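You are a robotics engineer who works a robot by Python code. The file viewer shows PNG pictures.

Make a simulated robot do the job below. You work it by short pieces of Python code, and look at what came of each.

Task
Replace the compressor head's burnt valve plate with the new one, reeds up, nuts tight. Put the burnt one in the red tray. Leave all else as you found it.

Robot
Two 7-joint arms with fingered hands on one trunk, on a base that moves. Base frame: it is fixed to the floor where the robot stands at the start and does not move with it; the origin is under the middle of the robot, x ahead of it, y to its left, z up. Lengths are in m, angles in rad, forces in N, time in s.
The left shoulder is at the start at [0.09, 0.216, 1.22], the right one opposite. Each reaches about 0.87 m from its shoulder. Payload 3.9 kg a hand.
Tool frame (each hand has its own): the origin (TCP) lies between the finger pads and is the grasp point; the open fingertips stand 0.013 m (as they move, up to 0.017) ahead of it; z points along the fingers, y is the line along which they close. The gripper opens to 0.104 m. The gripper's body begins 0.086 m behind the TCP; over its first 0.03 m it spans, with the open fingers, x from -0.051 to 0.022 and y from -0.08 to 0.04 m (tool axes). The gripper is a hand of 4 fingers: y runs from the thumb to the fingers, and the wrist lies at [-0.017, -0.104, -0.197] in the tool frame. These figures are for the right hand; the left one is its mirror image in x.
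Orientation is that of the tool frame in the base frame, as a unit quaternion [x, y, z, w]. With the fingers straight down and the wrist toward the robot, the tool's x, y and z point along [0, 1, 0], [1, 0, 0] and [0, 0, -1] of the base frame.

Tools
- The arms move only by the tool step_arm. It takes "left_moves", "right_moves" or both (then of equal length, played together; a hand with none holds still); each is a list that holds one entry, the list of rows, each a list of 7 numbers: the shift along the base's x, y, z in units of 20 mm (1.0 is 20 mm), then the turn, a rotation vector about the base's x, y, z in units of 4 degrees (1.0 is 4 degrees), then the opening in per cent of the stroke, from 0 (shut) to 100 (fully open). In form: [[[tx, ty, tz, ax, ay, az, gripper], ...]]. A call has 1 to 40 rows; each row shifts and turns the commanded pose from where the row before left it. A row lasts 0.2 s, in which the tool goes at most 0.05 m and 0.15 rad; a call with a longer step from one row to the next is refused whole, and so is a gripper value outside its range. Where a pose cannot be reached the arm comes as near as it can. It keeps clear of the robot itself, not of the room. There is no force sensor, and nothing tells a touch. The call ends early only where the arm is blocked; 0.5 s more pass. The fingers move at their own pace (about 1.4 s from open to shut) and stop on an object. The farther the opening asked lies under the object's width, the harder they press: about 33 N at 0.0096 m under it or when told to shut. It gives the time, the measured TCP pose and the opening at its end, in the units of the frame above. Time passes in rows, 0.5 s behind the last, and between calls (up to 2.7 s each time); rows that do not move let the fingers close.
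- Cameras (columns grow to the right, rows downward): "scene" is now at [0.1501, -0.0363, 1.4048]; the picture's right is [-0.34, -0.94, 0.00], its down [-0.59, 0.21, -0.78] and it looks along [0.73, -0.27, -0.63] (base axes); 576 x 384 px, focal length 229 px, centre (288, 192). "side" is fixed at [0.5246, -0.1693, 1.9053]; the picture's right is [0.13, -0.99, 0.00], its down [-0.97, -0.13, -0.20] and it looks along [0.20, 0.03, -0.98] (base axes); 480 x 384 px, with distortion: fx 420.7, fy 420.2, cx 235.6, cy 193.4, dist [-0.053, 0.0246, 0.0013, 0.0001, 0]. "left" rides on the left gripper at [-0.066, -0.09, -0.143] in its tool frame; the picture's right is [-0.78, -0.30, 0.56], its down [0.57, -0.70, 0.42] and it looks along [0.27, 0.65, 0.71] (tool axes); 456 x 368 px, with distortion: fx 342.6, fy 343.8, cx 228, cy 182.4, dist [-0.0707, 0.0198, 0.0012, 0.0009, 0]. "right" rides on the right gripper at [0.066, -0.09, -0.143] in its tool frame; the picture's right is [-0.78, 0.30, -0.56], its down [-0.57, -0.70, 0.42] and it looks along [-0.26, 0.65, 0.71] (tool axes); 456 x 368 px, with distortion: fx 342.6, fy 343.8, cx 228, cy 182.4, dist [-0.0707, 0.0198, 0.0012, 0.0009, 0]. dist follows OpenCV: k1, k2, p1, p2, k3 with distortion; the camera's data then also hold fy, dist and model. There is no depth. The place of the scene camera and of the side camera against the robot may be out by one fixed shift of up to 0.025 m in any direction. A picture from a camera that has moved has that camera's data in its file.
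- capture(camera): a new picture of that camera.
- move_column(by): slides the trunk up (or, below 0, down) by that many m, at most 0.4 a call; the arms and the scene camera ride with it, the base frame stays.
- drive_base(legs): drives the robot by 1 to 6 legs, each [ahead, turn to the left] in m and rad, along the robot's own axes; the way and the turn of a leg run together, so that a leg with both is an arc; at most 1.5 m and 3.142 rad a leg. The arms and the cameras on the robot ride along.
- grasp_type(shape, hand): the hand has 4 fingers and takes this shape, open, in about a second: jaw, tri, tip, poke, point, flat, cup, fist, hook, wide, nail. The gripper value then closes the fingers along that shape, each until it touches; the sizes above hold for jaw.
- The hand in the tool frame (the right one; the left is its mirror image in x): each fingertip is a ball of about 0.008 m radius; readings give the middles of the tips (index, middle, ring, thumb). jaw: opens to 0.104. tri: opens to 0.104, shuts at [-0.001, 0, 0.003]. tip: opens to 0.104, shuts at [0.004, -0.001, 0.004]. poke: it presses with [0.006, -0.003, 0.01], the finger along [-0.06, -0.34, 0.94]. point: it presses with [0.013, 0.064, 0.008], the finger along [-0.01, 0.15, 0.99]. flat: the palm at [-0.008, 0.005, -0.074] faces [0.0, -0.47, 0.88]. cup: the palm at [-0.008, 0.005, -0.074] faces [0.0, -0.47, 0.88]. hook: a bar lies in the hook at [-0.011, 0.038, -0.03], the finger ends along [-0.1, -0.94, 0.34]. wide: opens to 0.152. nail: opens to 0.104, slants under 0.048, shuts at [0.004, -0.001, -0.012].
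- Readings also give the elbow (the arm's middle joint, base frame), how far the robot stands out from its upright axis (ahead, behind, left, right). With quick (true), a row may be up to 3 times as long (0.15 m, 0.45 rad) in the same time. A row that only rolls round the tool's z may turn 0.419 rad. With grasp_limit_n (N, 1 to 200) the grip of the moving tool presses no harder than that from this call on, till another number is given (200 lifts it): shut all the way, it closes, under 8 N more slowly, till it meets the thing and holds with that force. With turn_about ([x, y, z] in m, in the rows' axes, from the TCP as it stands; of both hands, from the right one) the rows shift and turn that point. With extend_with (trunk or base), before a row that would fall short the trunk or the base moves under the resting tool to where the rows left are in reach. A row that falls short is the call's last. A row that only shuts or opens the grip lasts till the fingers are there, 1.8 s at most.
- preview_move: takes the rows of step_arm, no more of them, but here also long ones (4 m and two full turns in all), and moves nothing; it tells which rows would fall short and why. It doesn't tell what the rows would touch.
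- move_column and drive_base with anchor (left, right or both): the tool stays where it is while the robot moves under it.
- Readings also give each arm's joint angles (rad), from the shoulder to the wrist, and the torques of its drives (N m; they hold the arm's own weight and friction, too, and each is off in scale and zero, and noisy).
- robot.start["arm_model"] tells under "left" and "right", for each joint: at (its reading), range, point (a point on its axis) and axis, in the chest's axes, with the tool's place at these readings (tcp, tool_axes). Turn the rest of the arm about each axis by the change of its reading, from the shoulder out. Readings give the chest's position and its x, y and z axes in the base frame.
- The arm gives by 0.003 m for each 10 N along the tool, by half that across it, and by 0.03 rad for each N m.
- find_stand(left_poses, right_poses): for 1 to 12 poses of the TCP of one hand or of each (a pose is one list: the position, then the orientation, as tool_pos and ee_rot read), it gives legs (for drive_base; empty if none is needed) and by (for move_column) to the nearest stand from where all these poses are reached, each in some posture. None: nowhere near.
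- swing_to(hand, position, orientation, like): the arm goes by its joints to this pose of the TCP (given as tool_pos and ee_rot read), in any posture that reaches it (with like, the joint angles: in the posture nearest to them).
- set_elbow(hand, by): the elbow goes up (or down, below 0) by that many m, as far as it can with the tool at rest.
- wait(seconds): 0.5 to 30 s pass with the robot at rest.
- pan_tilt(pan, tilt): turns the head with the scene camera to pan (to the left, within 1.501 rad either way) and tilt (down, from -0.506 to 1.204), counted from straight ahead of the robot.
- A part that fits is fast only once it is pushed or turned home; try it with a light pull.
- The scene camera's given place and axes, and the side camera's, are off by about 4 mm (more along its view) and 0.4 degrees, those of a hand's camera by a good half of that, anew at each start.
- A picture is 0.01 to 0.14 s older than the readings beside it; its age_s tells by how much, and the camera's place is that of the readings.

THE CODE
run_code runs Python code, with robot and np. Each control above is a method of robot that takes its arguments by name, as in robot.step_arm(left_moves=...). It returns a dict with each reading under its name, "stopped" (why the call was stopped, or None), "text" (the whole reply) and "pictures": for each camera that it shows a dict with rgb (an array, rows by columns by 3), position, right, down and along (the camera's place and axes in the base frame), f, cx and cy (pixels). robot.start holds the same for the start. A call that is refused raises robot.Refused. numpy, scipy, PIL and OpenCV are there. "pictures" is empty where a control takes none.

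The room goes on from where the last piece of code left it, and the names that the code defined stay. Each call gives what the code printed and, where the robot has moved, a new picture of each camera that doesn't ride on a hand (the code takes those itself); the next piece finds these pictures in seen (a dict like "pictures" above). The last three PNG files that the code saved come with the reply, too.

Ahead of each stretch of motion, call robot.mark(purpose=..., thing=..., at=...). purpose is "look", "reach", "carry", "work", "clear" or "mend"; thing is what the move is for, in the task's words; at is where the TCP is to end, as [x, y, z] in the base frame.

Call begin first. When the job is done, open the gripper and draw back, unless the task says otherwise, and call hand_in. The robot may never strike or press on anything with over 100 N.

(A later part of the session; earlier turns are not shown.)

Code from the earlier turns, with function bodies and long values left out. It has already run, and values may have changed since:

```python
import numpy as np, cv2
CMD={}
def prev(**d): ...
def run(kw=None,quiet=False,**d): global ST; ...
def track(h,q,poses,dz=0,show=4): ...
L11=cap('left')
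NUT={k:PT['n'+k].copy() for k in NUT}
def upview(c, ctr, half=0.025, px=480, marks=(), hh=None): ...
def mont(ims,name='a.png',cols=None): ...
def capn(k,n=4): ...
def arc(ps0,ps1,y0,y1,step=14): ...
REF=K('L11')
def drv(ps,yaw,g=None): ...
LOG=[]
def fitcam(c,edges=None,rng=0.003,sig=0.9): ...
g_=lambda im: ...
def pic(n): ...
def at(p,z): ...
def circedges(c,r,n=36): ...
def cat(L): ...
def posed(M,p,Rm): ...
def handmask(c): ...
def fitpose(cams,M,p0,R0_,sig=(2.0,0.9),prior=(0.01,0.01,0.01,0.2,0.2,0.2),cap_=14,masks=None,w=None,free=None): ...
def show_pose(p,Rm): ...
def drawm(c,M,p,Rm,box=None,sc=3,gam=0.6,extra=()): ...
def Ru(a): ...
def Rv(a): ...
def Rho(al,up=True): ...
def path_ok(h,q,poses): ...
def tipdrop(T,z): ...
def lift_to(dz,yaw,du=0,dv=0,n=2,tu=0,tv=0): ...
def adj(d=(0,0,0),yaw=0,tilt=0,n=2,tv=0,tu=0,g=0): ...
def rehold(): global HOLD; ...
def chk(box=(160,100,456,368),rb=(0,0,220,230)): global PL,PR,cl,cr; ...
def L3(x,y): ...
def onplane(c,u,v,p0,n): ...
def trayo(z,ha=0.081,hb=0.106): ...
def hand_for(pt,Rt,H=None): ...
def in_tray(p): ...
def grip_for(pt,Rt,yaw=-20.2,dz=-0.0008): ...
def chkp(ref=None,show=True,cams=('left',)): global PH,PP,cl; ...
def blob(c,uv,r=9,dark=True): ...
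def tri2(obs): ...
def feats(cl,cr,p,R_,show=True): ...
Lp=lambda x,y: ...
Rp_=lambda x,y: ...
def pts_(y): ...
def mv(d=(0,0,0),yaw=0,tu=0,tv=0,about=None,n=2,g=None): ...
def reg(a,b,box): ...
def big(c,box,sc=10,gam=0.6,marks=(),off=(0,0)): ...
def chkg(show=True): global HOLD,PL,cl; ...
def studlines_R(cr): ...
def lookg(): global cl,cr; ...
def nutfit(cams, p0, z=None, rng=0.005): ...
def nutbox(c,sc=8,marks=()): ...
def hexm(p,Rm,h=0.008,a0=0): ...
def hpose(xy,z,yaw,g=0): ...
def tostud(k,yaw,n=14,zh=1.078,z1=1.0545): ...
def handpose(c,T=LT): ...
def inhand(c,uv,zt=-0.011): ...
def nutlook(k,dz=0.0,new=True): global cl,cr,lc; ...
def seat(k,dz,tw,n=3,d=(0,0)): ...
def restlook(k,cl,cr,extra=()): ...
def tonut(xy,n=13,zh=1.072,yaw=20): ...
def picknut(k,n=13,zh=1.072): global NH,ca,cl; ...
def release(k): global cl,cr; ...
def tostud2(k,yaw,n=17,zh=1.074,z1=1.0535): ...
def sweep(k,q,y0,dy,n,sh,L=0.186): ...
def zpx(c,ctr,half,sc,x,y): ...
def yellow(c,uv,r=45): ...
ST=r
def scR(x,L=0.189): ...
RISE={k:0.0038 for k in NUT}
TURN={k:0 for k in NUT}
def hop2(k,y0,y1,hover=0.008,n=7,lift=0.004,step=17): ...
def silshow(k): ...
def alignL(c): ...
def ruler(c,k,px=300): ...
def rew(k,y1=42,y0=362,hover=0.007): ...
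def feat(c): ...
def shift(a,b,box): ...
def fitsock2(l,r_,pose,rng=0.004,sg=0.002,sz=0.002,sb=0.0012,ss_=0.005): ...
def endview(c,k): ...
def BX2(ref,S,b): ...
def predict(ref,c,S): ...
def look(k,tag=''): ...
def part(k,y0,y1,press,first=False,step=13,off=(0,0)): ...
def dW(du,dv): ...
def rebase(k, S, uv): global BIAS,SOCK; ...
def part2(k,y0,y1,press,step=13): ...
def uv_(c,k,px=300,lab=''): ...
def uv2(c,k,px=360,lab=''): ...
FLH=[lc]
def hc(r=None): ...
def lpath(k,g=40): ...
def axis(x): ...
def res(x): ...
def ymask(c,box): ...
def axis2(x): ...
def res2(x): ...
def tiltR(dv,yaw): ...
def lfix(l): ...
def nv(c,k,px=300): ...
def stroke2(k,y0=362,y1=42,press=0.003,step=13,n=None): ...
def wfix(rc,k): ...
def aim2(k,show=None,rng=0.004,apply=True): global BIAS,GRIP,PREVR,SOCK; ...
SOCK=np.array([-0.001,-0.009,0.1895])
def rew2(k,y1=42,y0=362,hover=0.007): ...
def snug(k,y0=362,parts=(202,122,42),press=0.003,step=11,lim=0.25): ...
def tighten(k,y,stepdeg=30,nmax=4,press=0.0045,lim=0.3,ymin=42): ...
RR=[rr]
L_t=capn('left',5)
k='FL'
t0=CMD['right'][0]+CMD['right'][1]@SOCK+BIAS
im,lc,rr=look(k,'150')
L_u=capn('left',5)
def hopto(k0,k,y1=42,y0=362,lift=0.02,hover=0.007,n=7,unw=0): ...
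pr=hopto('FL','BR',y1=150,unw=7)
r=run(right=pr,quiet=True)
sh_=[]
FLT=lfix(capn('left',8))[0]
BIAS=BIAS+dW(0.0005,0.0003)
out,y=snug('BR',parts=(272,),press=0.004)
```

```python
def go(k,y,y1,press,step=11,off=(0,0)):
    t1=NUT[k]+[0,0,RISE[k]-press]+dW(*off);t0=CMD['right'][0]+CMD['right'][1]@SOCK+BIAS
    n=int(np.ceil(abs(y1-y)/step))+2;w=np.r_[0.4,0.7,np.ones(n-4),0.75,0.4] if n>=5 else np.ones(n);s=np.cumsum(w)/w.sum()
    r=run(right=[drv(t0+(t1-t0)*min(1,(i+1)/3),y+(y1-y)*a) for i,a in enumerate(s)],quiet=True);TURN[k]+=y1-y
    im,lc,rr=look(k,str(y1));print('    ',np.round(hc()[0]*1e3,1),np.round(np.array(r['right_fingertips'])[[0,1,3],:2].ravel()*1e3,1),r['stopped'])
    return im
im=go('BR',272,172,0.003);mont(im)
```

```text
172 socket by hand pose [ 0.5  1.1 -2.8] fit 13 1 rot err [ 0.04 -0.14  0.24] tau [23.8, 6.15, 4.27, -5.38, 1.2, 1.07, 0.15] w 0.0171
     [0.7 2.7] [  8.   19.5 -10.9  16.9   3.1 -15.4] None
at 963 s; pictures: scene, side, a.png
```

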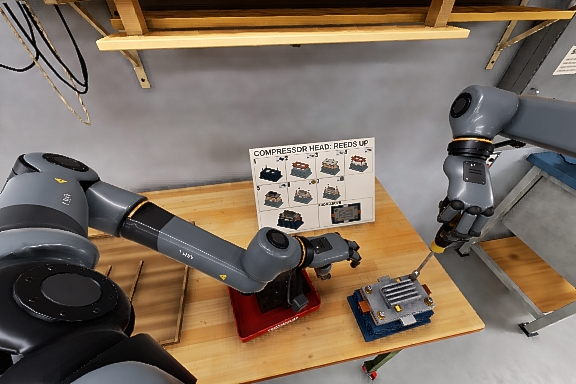

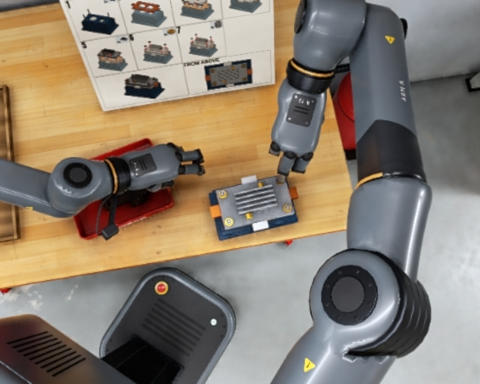

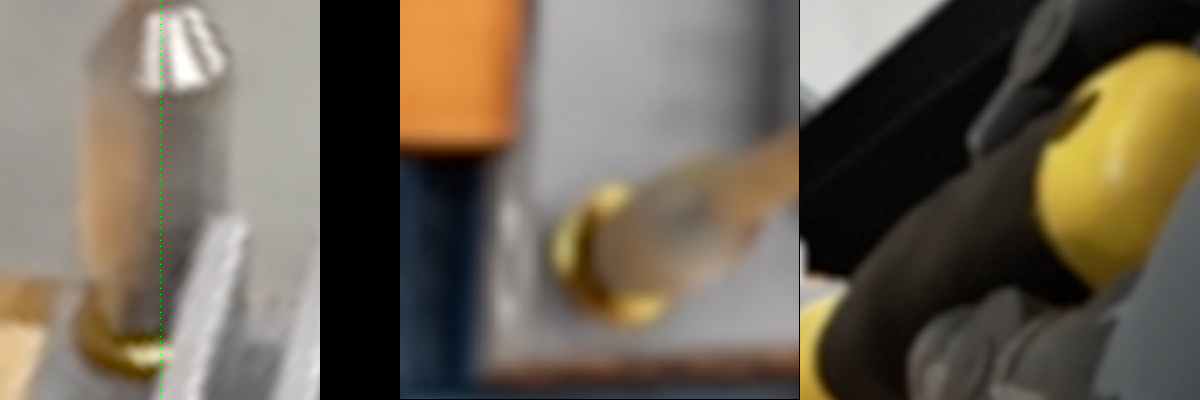

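```python
def torque_up(k,y,press=0.0055,target=0.98,ymin=42,nmax=7):
    out=[]
    for i in range(nmax):
        t=ST['right_joint torques'][6]
        if t>=target-0.06 or y<=ymin+2: break
        d=50 if t<0.22 else 38 if t<0.36 else 24 if t<0.62 else max(7,(target-t)/0.017)
        y1=max(ymin,round(y-d));t1=NUT[k]+[0,0,-press];t0=CMD['right'][0]+CMD['right'][1]@SOCK+BIAS
        m=int(np.ceil((y-y1)/8.0));pr=[drv(t0+(t1-t0)*min(1,(j+1)/2),y+(y1-y)*(j+1)/m) for j in range(m)]
        r=run(right=pr,quiet=True);TURN[k]+=y1-y;y=y1
        im,lc,rr=look(k,str(y1));out.append([im[0],im[2]]);print('    ',np.round(hc()[0]*1e3,1),np.round(np.array(r['right_fingertips'])[[0,1,3],:2].ravel()*1e3,1),r['stopped'])
        if r['stopped'] or abs(hc()[0][0])>0.005 or (r['right_joint torques'][6]<t-0.15): break
    return out,y
out,y=torque_up('BR',172);print(y);mont([o_[0] for o_ in out]+[o_[1][:,:380] for o_ in out],cols=len(out))
```

```text
122 socket by hand pose [ 0.   2.2 -3.3] fit 17 1 rot err [-0.12 -0.02  0.55] tau [21.16, 4.85, 5.6, -3.78, 1.09, 0.09, 0.17] w 0.0175
     [-0.6  3.2] [  8.   19.5 -11.6  18.   -0.6 -15.2] None
72 socket by hand pose [ 0.8  3.2 -4.2] fit 18 1 rot err [ 0.23 -0.22  1.04] tau [17.04, 4.37, 6.12, -2.86, 1.08, -0.48, 0.45] w 0.0178
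     [-1.2  2.5] [  7.8  18.8 -11.6  18.   -0.2 -16.2] None
48 socket by hand pose [ 1.2  2.  -4.1] fit 19 1 rot err [-0.07 -0.15  1.48] tau [16.51, 3.9, 6.36, -3.38, 1.17, -0.79, 0.61] w 0.0177
     [-1.2  2.5] [  7.8  18.8 -11.6  18.   -0.2 -16.2] None
42 socket by hand pose [ 0.2  2.1 -2.5] fit 19 1 rot err [-0.12 -0.21  1.67] tau [16.68, 2.59, 6.22, -3.59, 1.29, -1.11, 0.79] w 0.0179
     [-1.2  2.6] [  7.8  18.8 -11.6  18.    1.4 -15.8] None
42
at 969 s; pictures: scene, side, a.png
```

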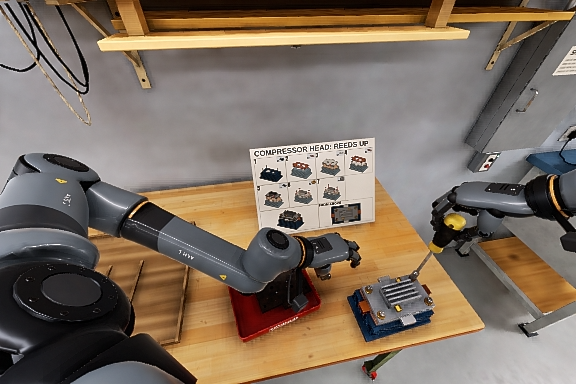

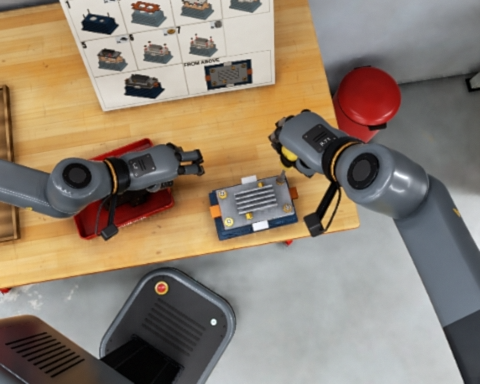

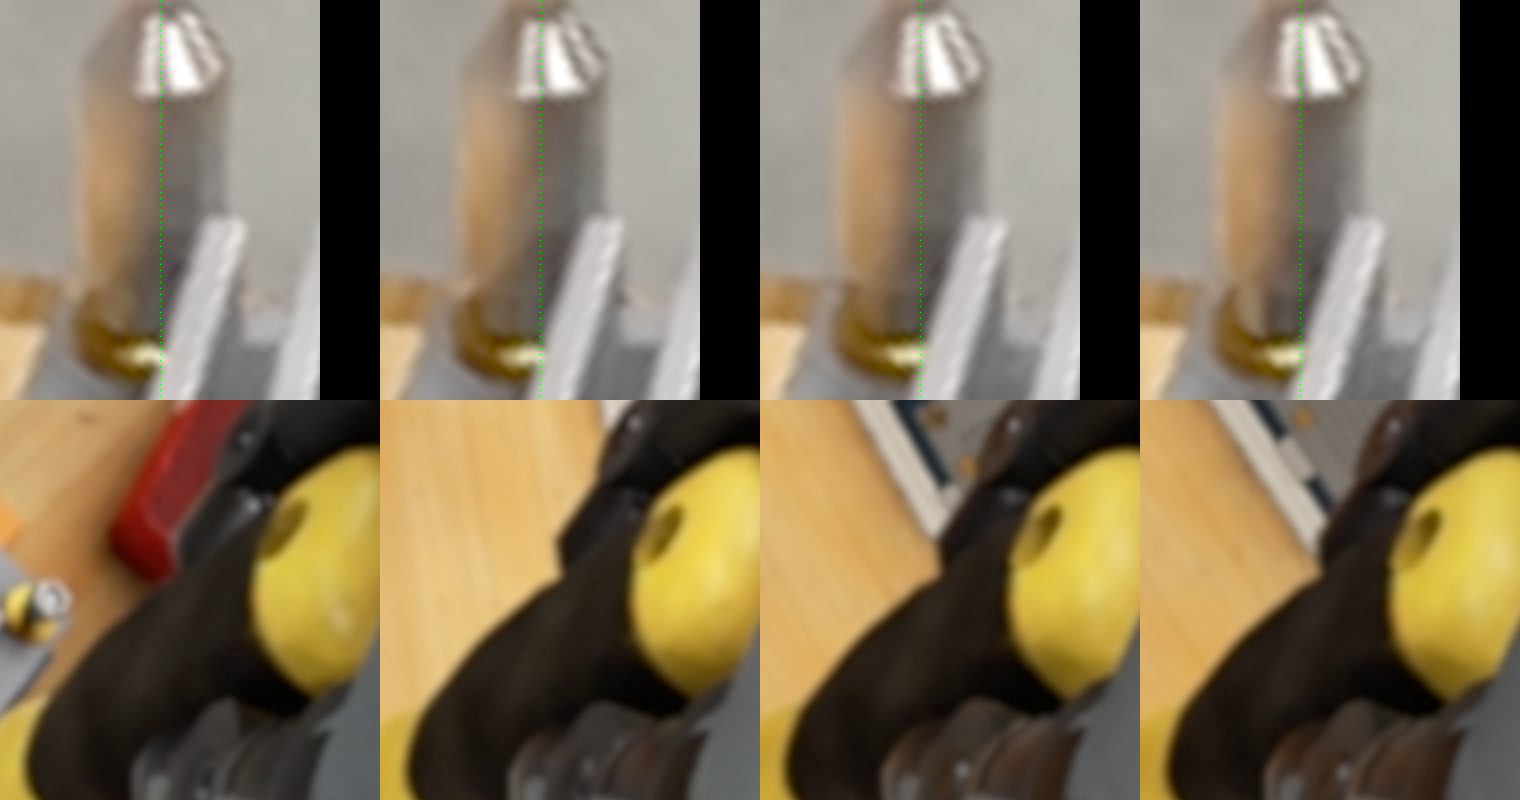

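```python
print(ST['right_joint angles'],[ln for ln in ST['text'].split('\n') if 'allow' in ln])
t0=CMD['right'][0]+CMD['right'][1]@SOCK+BIAS
_=prev(right=[drv(t0,36),drv(t0,30),drv(t0,26)])
```

```text
[1.939, 1.22, -2.143, 1.789, -0.511, 0.51, 2.133] ["right joints allow a turn about the tool's z of: [0.524, -5.76]"]
every row is in reach
right fingertips at the last pose, as now bent (base frame): [[0.743, -0.224, 1.228], [0.752, -0.241, 1.229], [0.737, -0.268, 1.296], [0.716, -0.245, 1.228]]
at 969 s; pictures: scene, side
```

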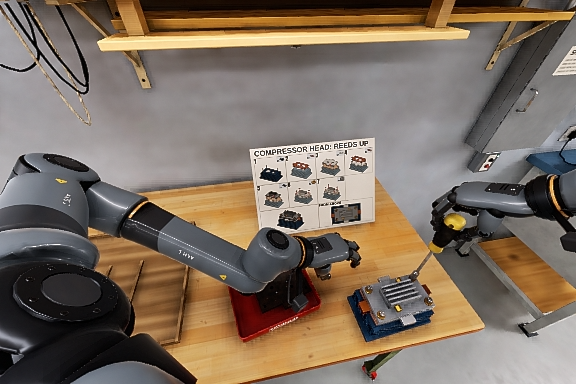

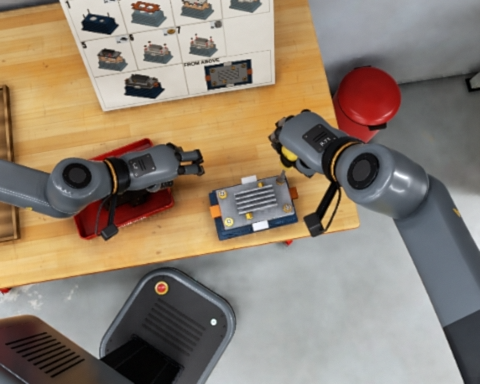

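```python
out,y=torque_up('BR',42,ymin=26,nmax=2);print(y);mont([o_[0] for o_ in out]+[o_[1][:,:380] for o_ in out])
```

```text
31 socket by hand pose [ 1.2  1.2 -2.9] fit 19 1 rot err [-0.04 -0.19  2.06] tau [16.32, 1.96, 5.26, -3.79, 1.16, -1.32, 0.87] w 0.0177
     [-1.2  2.5] [  7.8  18.8 -11.6  18.    0.6 -16. ] None
26 socket by hand pose [ 1.   1.4 -3.7] fit 20 1 rot err [-0.04 -0.19  2.15] tau [15.84, 2.74, 4.75, -4.19, 1.25, -1.23, 0.98] w 0.0176
     [-2.9  2.7] [  7.7  17.9 -11.2  19.3  -1.7 -15.8] None
26
at 970 s; pictures: scene, side, a.png
```

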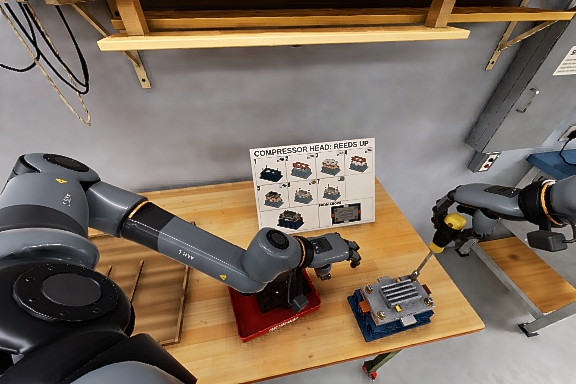

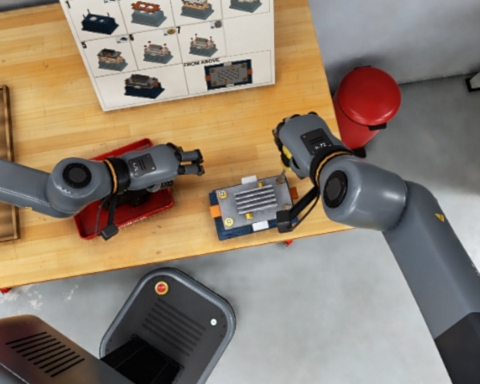

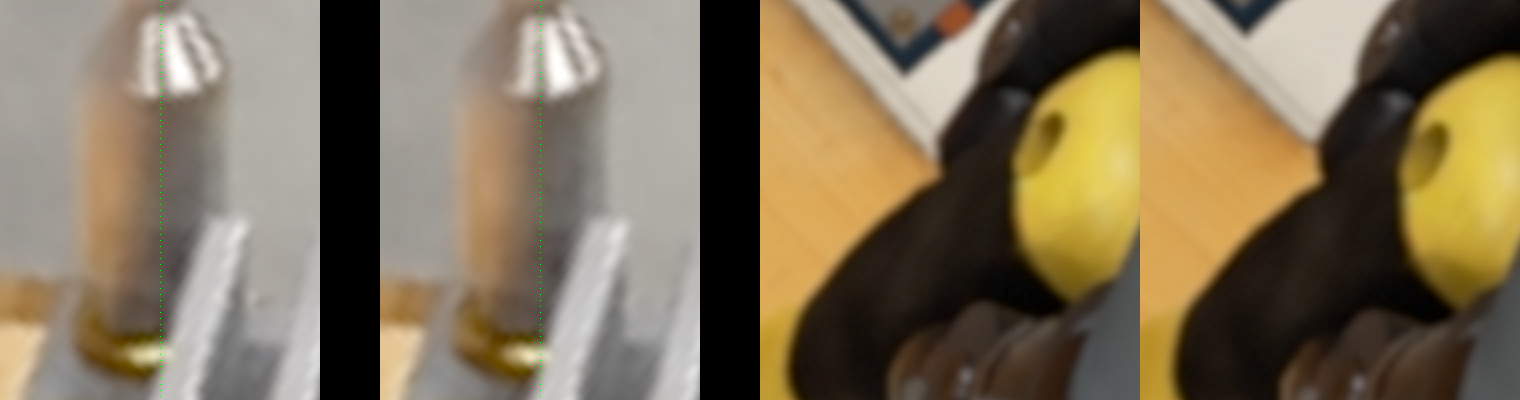

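```python
def hopto(k0,k,y1=42,y0=362,lift=0.02,hover=0.007,n=7,unw=0):
    top=NUT[k0]+[0,0,RISE[k0]];t0=CMD['right'][0]+CMD['right'][1]@SOCK+BIAS
    pre=([drv(t0,y1+unw*0.45),drv(t0+[0,0,0.001],y1+unw*0.9)] if unw else [])+[drv(top+[0,0,z],y1+unw) for z in ((-0.001,0.003,0.008) if unw else (0.002,0.008))]
    sv=list(CMD['right']);CMD['right']=list(pre[-1]);pr=hop2(k,y1+unw,y0,hover=hover,n=n,lift=lift,step=18);CMD['right']=sv
    return pre+pr
RISE['BL']=0.0036
pr=hopto('BR','BL',y1=26,unw=17,hover=0.008)
robot.mark(purpose='reach',thing='back left nut',at=[float(x) for x in pr[-1][0]])
r=run(right=pr,quiet=True);print(r['stopped'],hc(),r['right_joint torques'])
sh_=[];lc=aim2('BL',sh_,rng=0.009);BLH=[lc];BRT=lfix(capn('left',8))[0]
mont(sh_+[nv(BRT,'BL')]);mont([nv(FLH[0],'BR',px=460),nv(BRT,'BR',px=460),nv(fitcam(L11,rng=0.004,sig=0.8)[0],'BR',px=460)],'b.png')
```

```text
None (array([0.0025, 0.003 ]), np.float64(0.01876718959479987)) [15.26, 4.35, 6.31, -4.55, -0.05, -0.6, 0.09]
sock [  4.5  -4.8 192.9] grip [0.3 4.4] sh [-1.1 -0.4] -28.3 fix r [-0.3  2.2] 19 [ 0.1 -0.2] 0.31 l [ 0.5 -1.2 -1.3] 0.98 bias [ 3.1 -5.5 -6.4] tips [ 20.5  15.1 -15. ] 0.0175 off [ 3.2 -0.5 12.8]
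at 976 s; pictures: scene, side, a.png, b.png
```

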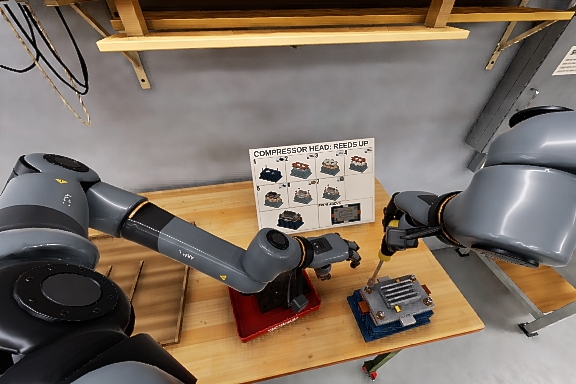

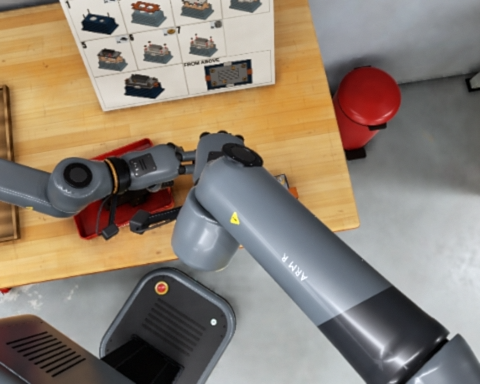

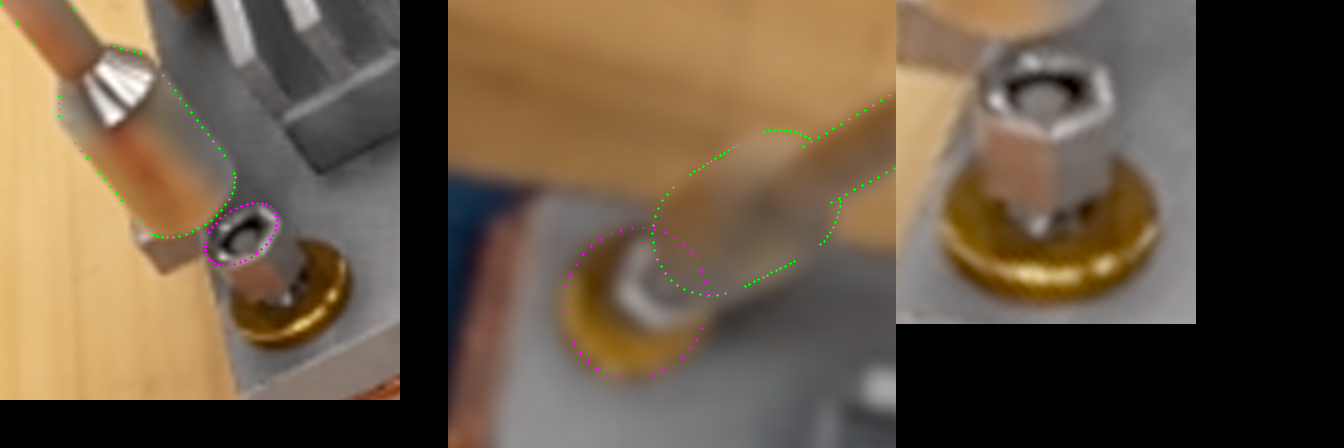

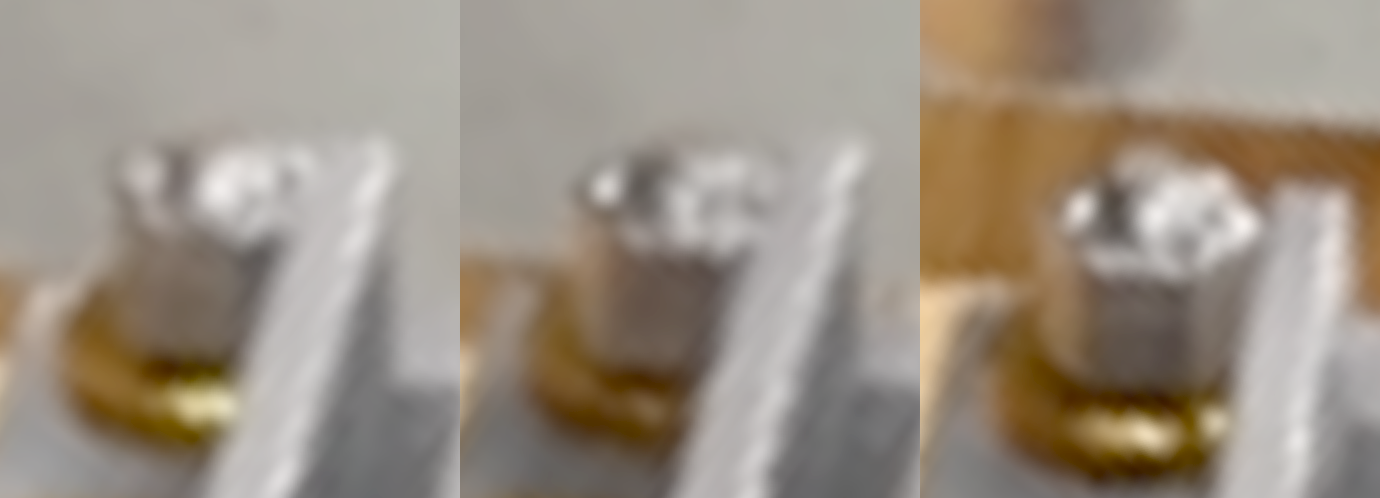

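```python
def cycle(k,H,n):
    ims=[]
    for i in range(n):
        im,lc,rr=stroke2(k);sh_=rew2(k);H.append(LOG[-1][0]);print('    ',np.round(hc()[0]*1e3,1),np.round(np.array(ST['right_fingertips'])[[0,1,3],:2].ravel()*1e3,1),round(RISE[k]*1e3,2))
        ims+=[im[0]]+sh_+[nv(H[-1],k,px=400)]
        if LOG[-1][3]>-26.5 or abs(hc()[0][0])>0.0048 or ST['stopped']: break
    mont(ims,cols=4)
robot.mark(purpose='work',thing='back left nut',at=[float(x) for x in drv(NUT['BL'],42)[0]])
cycle('BL',BLH,2)
```

```text
end socket by hand pose [0.9 2.1 1.9] fit 18 1 rot err [ 0.26 -0.19  0.38] tau [14.82, 1.85, 4.43, -3.45, 0.63, -0.58, 0.13] w 0.0182
sock [  4.2  -9.1 191.6] grip [0.2 4.2] sh [-0.4 -0.1] -28.5 fix r [0.5 1.5] 19 [ 0.1 -0.1] 0.23 l [ 0.4 -0.7 -0.8] 0.98 bias [ 3.1 -5.9 -6.1] tips [ 20.5  16.1 -15.3] 0.0177 off [-4.4  0.7 11.1]
     [2.7 3. ] [  9.3  20.5 -10.6  16.1   6.7 -15.3] 2.71
end socket by hand pose [ 2.2 -0.3  3.8] fit 18 1 rot err [ 0.11 -0.53  0.47] tau [14.26, 1.19, 4.33, -2.78, 0.42, -0.42, 0.1] w 0.0177
sock [  7.   -9.2 192.1] grip [1.4 4. ] sh [-0.5  0. ] -28.4 fix r [-1.4  0.6] 19 [-0.1 -0.4] 0.3 l [-0.2  0.6 -1.1] 0.98 bias [ 3.6 -6.  -5.6] tips [ 20.5  16.1 -15.3] 0.0171 off [1.3 2.3 8.8]
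     [3.  3.1] [ 10.1  20.5 -10.6  16.1   6.7 -15.3] 1.82
at 999 s; pictures: scene, side, a.png
```

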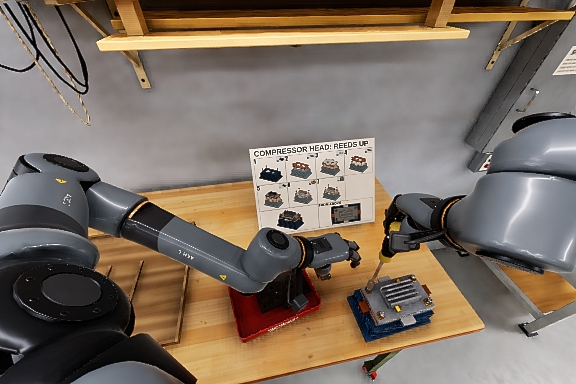

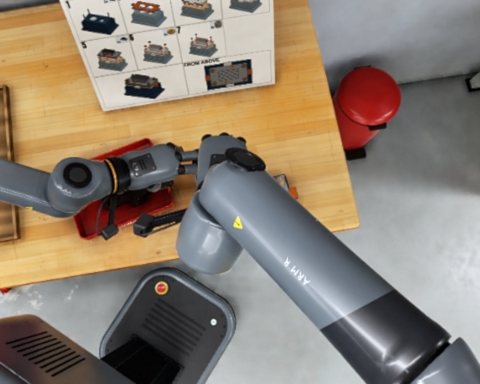

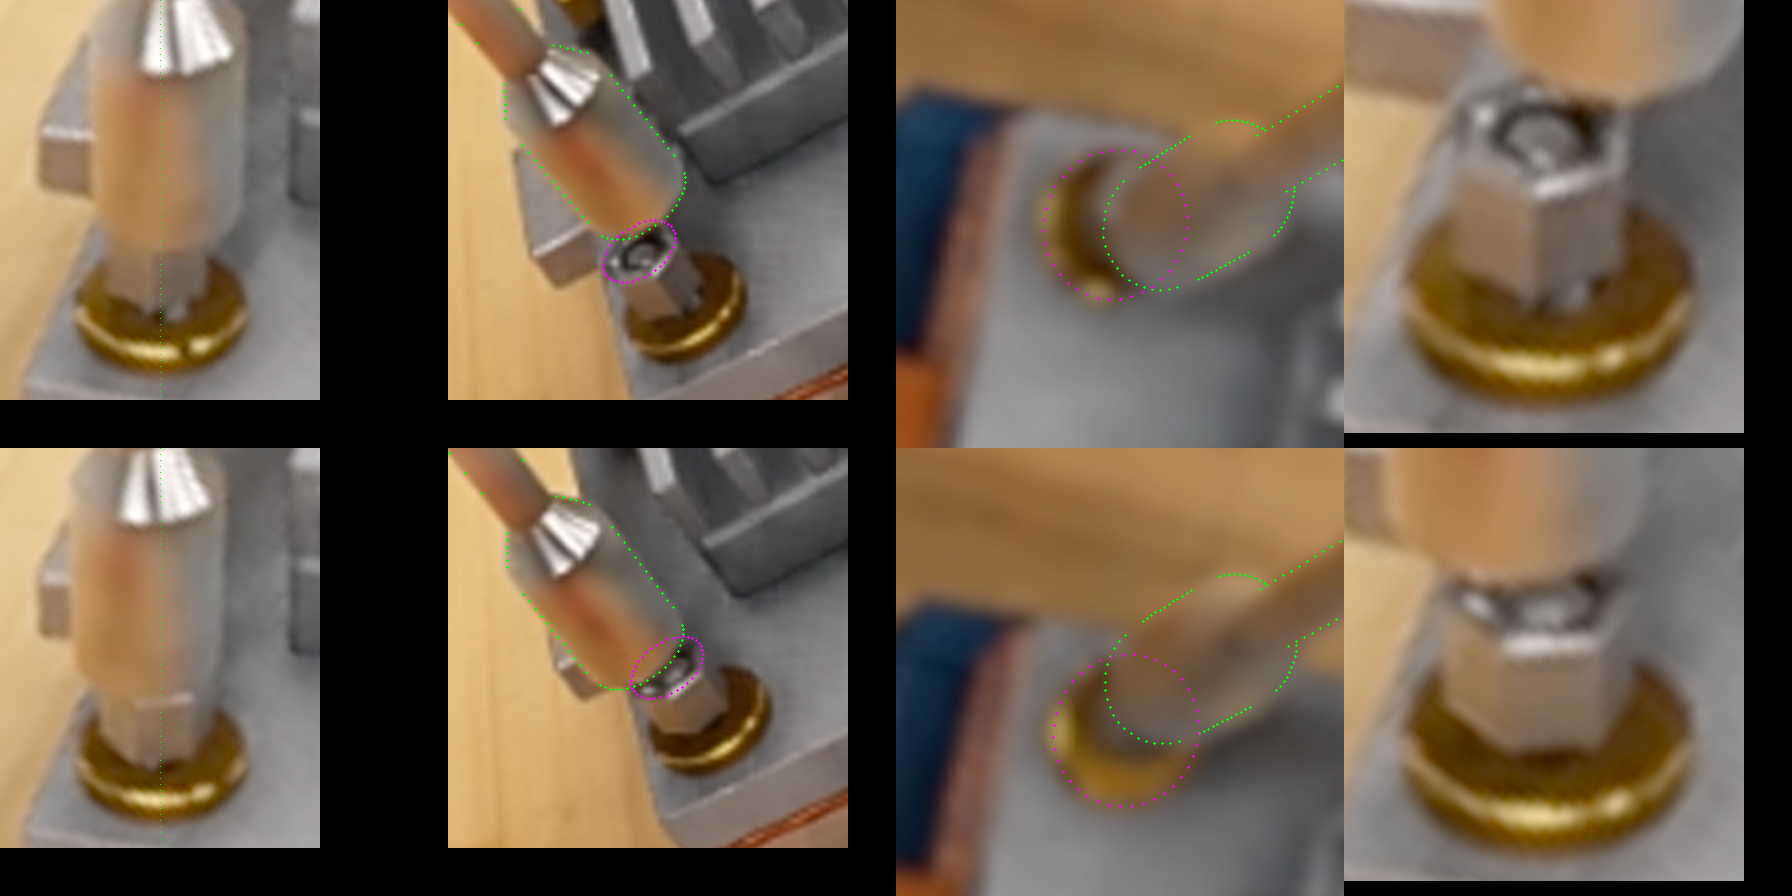

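```python
cycle('BL',BLH,2)
```

```text
end socket by hand pose [1.1 1.3 2.4] fit 18 1 rot err [ 0.26 -0.23  0.16] tau [14.22, 1.04, 4.01, -2.85, 0.35, -0.42, 0.11] w 0.0173
sock [  7.  -10.3 192.2] grip [1.9 3.7] sh [-0.1 -0.1] -29.8 fix r [-1.2  1.4] 19 [-0.2 -0.3] 0.28 l [ 0.7  0.4 -0.4] 0.98 bias [ 3.7 -5.8 -3.2] tips [ 20.5  16.1 -15.3] 0.0172 off [-0.8  0.6 10.2]
     [3.  3.1] [ 10.1  20.5 -10.6  16.1   6.7 -15.3] 0.93
end socket by hand pose [ 1.7 -0.9  2.2] fit 18 1 rot err [ 0.08 -0.31  0.2 ] tau [12.34, 0.51, 2.94, -2.6, 0.14, 0.1, 0.01] w 0.0175
sock [  7.1  -9.  192.4] grip [2.5 3.8] sh [-0.5 -0.4] -28.5 fix r [-0.4  1.3] 19 [-0.1 -0.2] 0.3 l [ 0.8 -0.6 -1. ] 0.98 bias [ 4.4 -6.7 -4.2] tips [ 20.5  16.1 -15.9] 0.0172 off [ 1.6 -1.4  5.9]
     [3.  2.8] [ 10.1  20.5 -10.6  16.1   6.7 -15.9] 0.04
at 1022 s; pictures: scene, side, a.png
```

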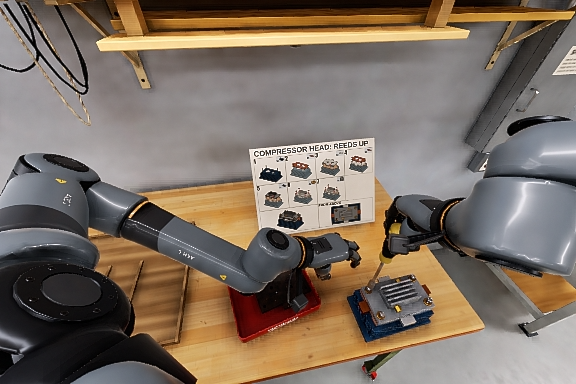

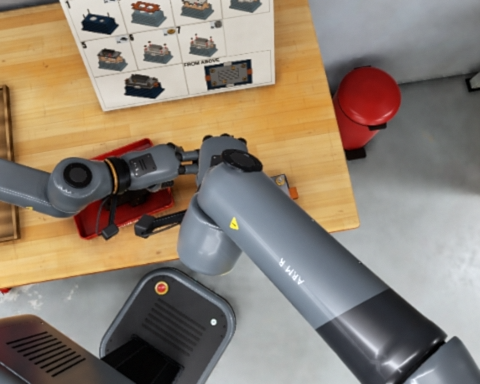

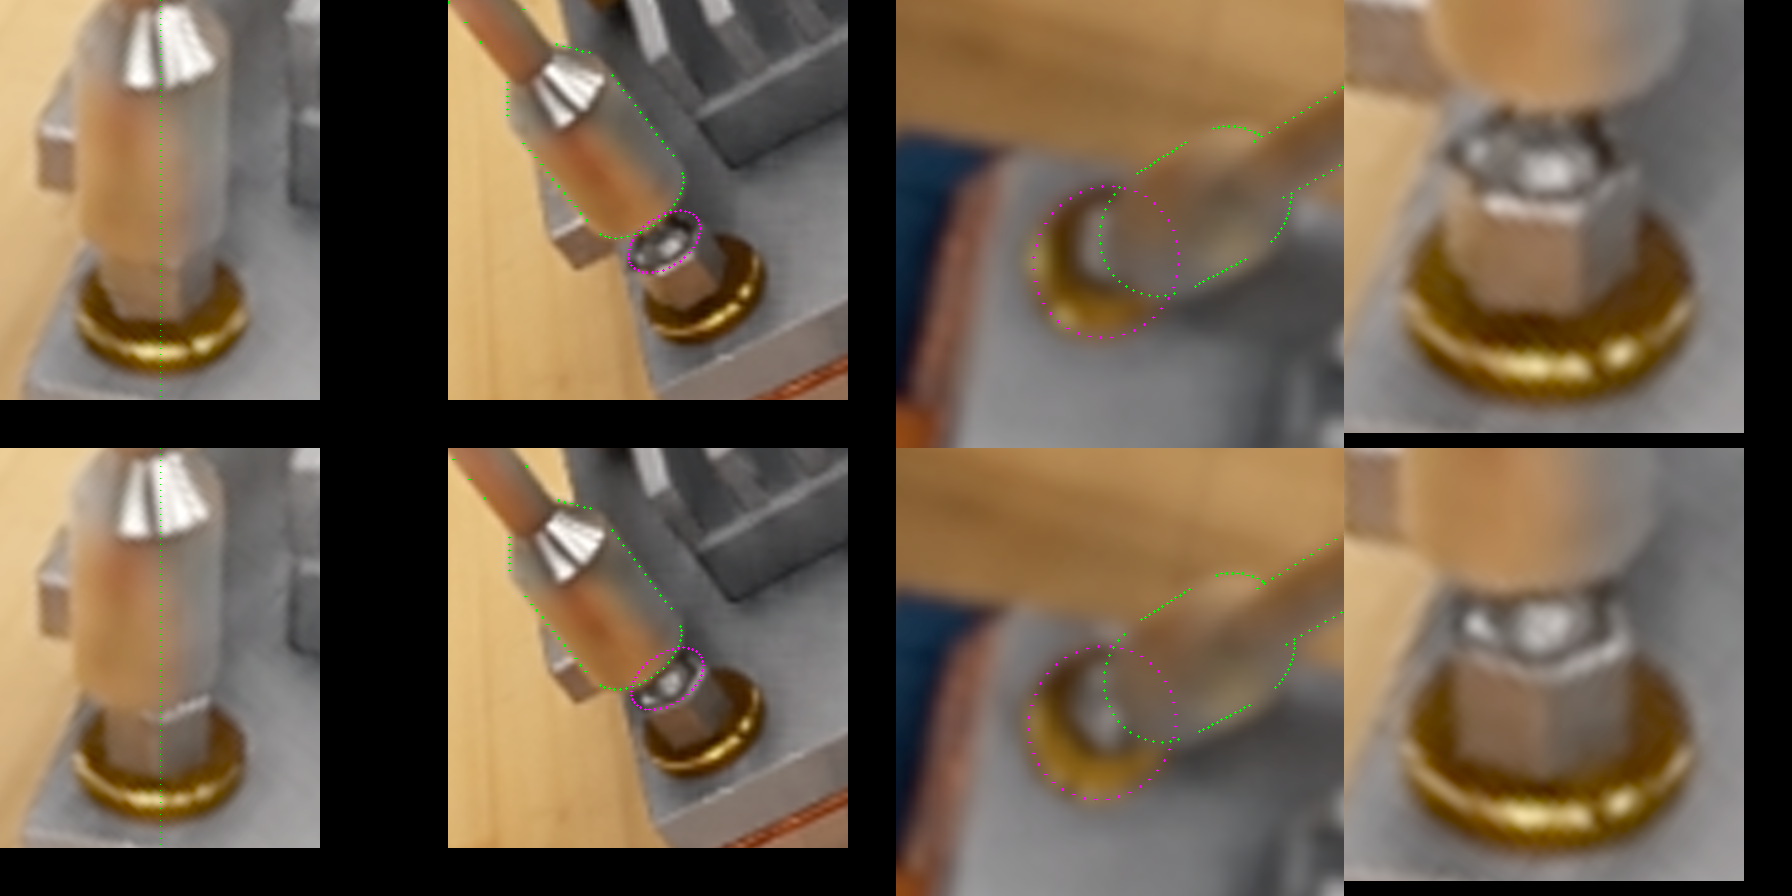

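```python
RISE['BL']=0.0002
out,y=snug('BL',parts=(252,),press=0.004);mont(out[0])
```

```text
252 socket by hand pose [-1.3  1.   0.7] fit 17 1 rot err [-0.25  0.01  0.25] tau [13.86, 6.27, 3.25, -3.71, 0.46, 0.03, -0.03] w 0.0176
     [3.1 2.7] [ 20.5  16.1 -16.2] None
at 1025 s; pictures: scene, side, a.png
```

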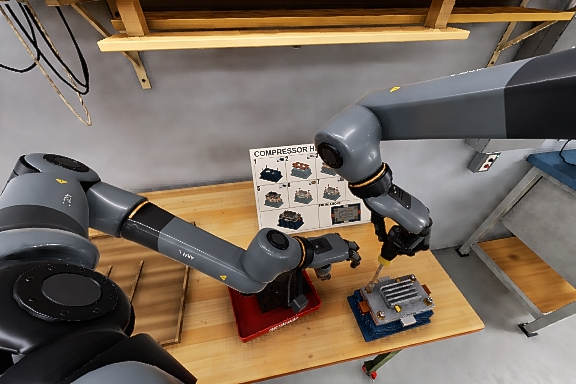

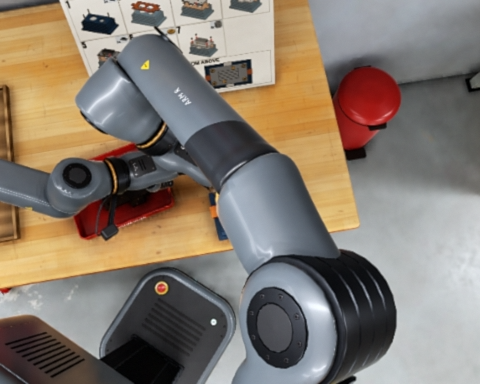

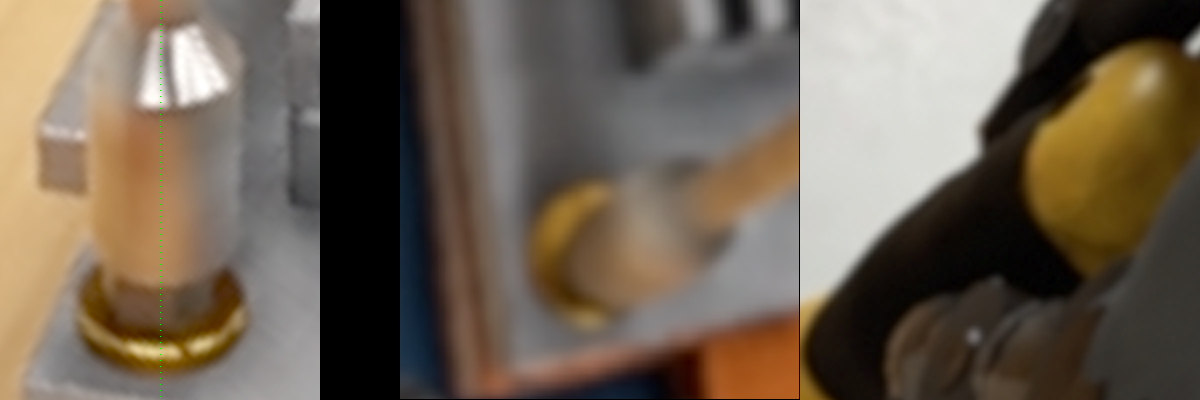

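```python
RISE['BL']=0.0
im=go('BL',252,162,0.003);mont(im)
```

```text
162 socket by hand pose [0.6 2.4 0.9] fit 16 1 rot err [-0.08 -0.31  0.42] tau [19.04, 6.52, 4.88, -3.55, 0.85, 0.32, 0.03] w 0.0174
     [3. 3.] [ 10.1  20.5 -10.6  16.1   6.  -15.7] None
at 1028 s; pictures: scene, side, a.png
```

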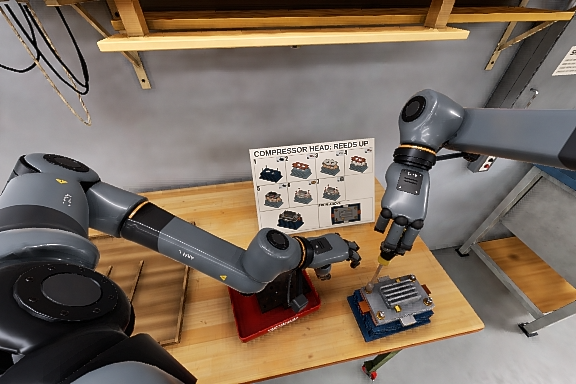

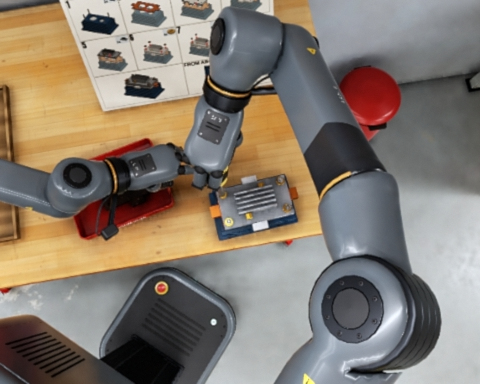

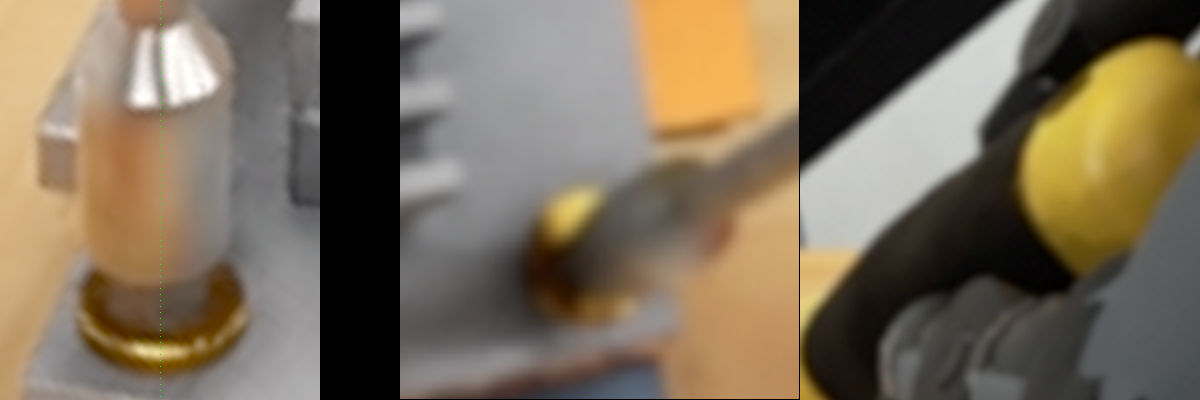

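```python
BIAS=BIAS+dW(0.0003,0.0016)
im=go('BL',162,72,0.003);mont(im)
```

```text
72 socket by hand pose [ 0.5  0.8 -2. ] fit 17 1 rot err [ 0.07 -0.03  0.6 ] tau [20.37, 5.26, 8.11, -3.52, 1.73, -0.23, 0.28] w 0.0172
     [2.2 3. ] [ 10.1  20.5 -11.8  16.2   6.4 -15.8] None
at 1031 s; pictures: scene, side, a.png
```

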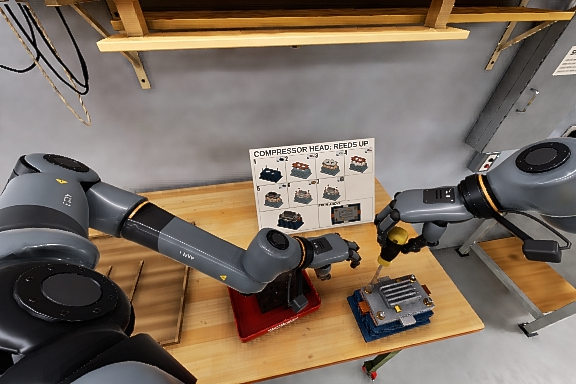

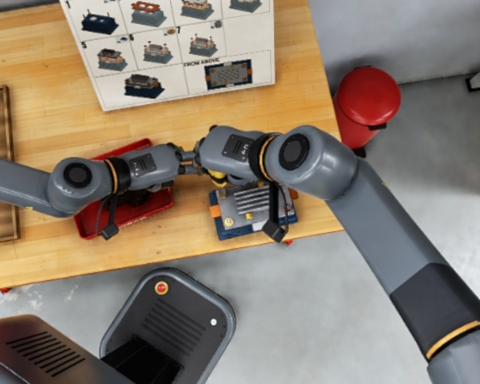

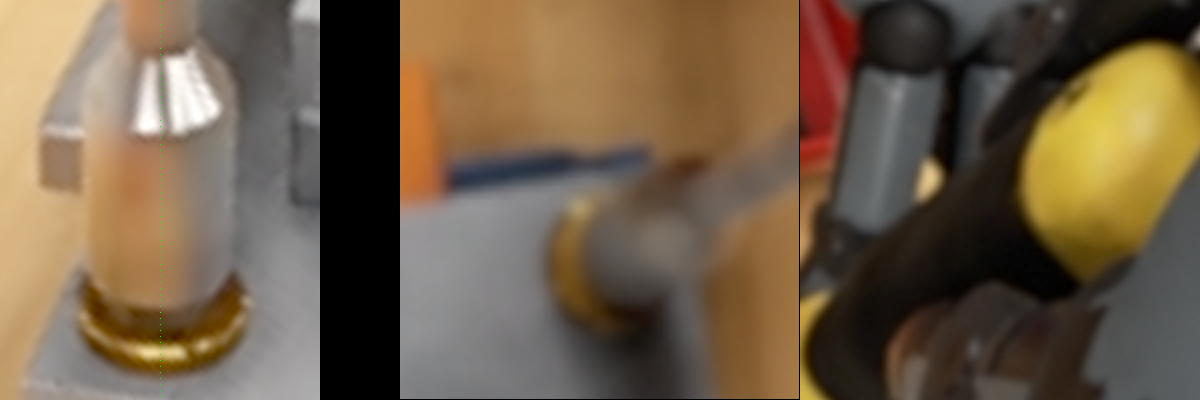

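```python
print(ST['right_joint angles'],[ln for ln in ST['text'].split('\n') if 'allow' in ln])
t0=NUT['BL']-[0,0,0.005];pp=[drv(t0,y_) for y_ in range(64,-25,-8)]
_=prev(right=pp);track('right',np.array(ST['right_joint angles']),[(p+BIAS,Rm,g) for p,Rm,g in pp],show=1)
```

```text
[1.983, 1.058, -2.128, 1.876, -0.286, 0.621, 1.71] ["right joints allow a turn about the tool's z of: [0.873, -5.585]"]
every row is in reach
right fingertips at the last pose, as now bent (base frame): [[0.707, -0.126, 1.229], [0.695, -0.143, 1.228], [0.666, -0.149, 1.296], [0.673, -0.114, 1.229]]
   0 [ 1.93  1.1  -2.06  1.91 -0.46  0.53  1.96] 0.0
   1 [ 1.95  1.12 -2.06  1.95 -0.59  0.44  2.19] 0.0
   2 [ 2.04  1.12 -2.15  2.   -0.66  0.34  2.4 ] 0.0001
   3 [ 2.21  1.06 -2.32  2.06 -0.61  0.2   2.53] 0.0
   4 [ 2.37  0.97 -2.49  2.15 -0.36  0.03  2.47] 0.0
   5 [ 2.46  0.91 -2.54  2.26  0.05 -0.13  2.23] 0.0196
   6 [ 2.41  0.95 -2.46  2.37  0.49 -0.36  1.9 ] 0.0
   7 [ 2.15  1.07 -2.15  2.43  0.75 -0.69  1.68] 0.0
   8 [ 1.93  1.08 -1.91  2.45  0.8  -0.95  1.67] 0.0
   9 [ 1.79  1.04 -1.76  2.45  0.83 -1.15  1.74] 0.0
   10 [ 1.72  0.98 -1.67  2.43  0.85 -1.32  1.84] 0.0
   11 [ 1.7   0.92 -1.62  2.41  0.9  -1.46  1.95] 0.0
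at 1031 s; pictures: scene, side
```

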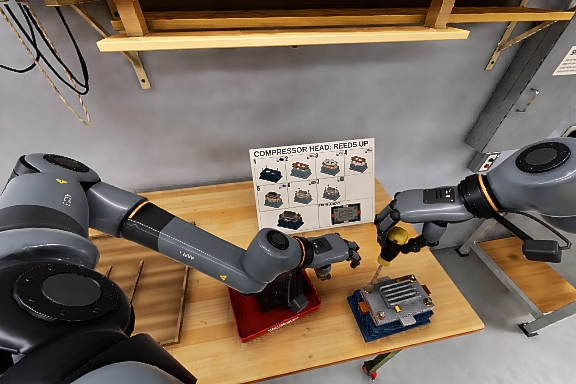

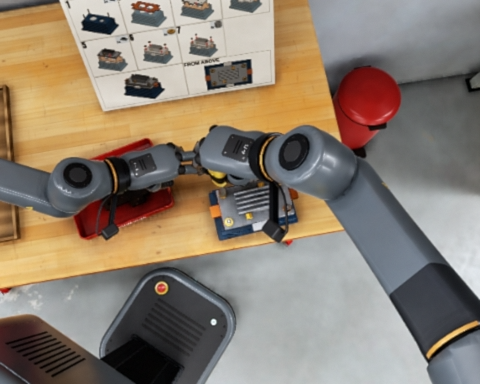

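```python
def short_rew(k,y,y0,unw=4,hover=0.007):
    top=NUT[k]+[0,0,RISE[k]];t0=CMD['right'][0]+CMD['right'][1]@SOCK+BIAS
    pr=[drv(t0+[0,0,0.001],y+unw)]+[drv(top+[0,0,z],y+unw) for z in (0.002,0.007)]+arc(top+[0,0,hover],top+[0,0,hover],y+unw,y0,18)
    r=run(right=pr,quiet=True)
    if r['stopped']: print(r['stopped'])
    sh_=[];lc=aim2(k,show=sh_,rng=0.009);return sh_
sh_=short_rew('BL',72,206);BLH.append(LOG[-1][0]);print(hc());mont(sh_+[nv(BLH[-1],'BL',px=400)])
```

```text
sock [  7.2  -8.  193.3] grip [2.6 3.1] sh [-0.   0.3] -30.8 fix r [1.7 1.4] 17 [-0.4 -0.4] 0.31 l [ 0.7 -0.4 -0.7] 0.97 bias [ 0.4 -4.2 -2.3] tips [ 20.5  15.  -16. ] 0.0173 off [-4.2  1.9  8.1]
(array([0.0036, 0.0026]), np.float64(0.019016758759401457))
at 1034 s; pictures: scene, side, a.png
```

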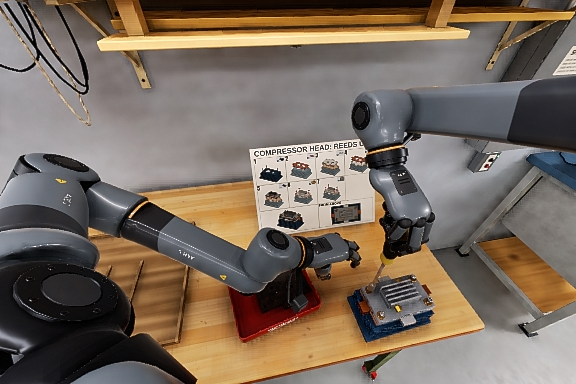

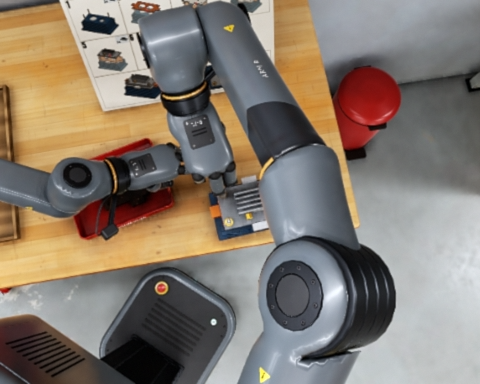

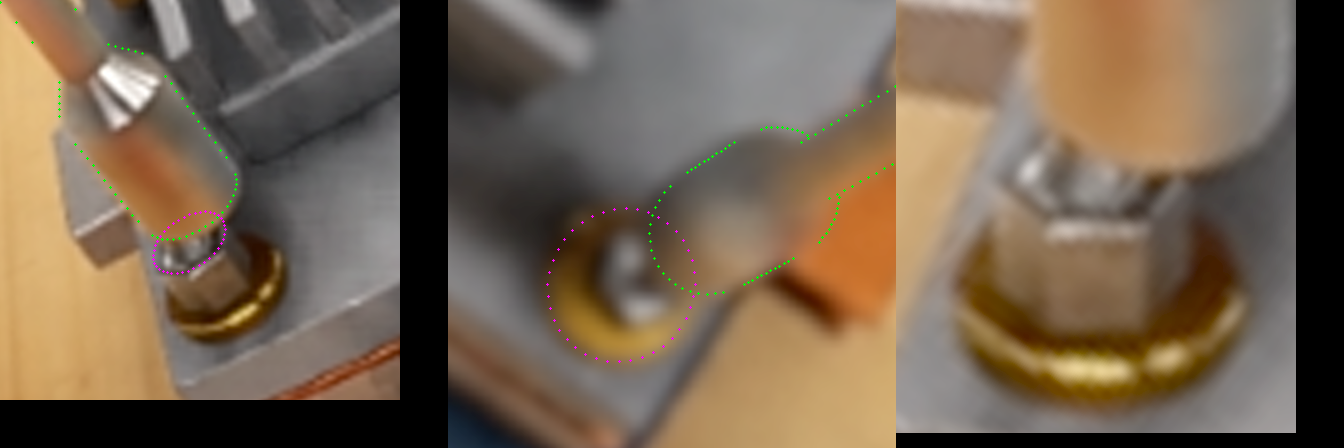

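```python
out,y=snug('BL',y0=206,parts=(170,),press=0.004,step=8);mont(out[0])
```

```text
170 socket by hand pose [ 1.6  0.3 -0.3] fit 17 1 rot err [0.19 0.17 0.48] tau [17.29, 6.11, 3.75, -3.62, 0.18, -0.45, 0.01] w 0.0171
     [3.4 3.3] [ 20.5  15.  -14.8] None
at 1037 s; pictures: scene, side, a.png
```

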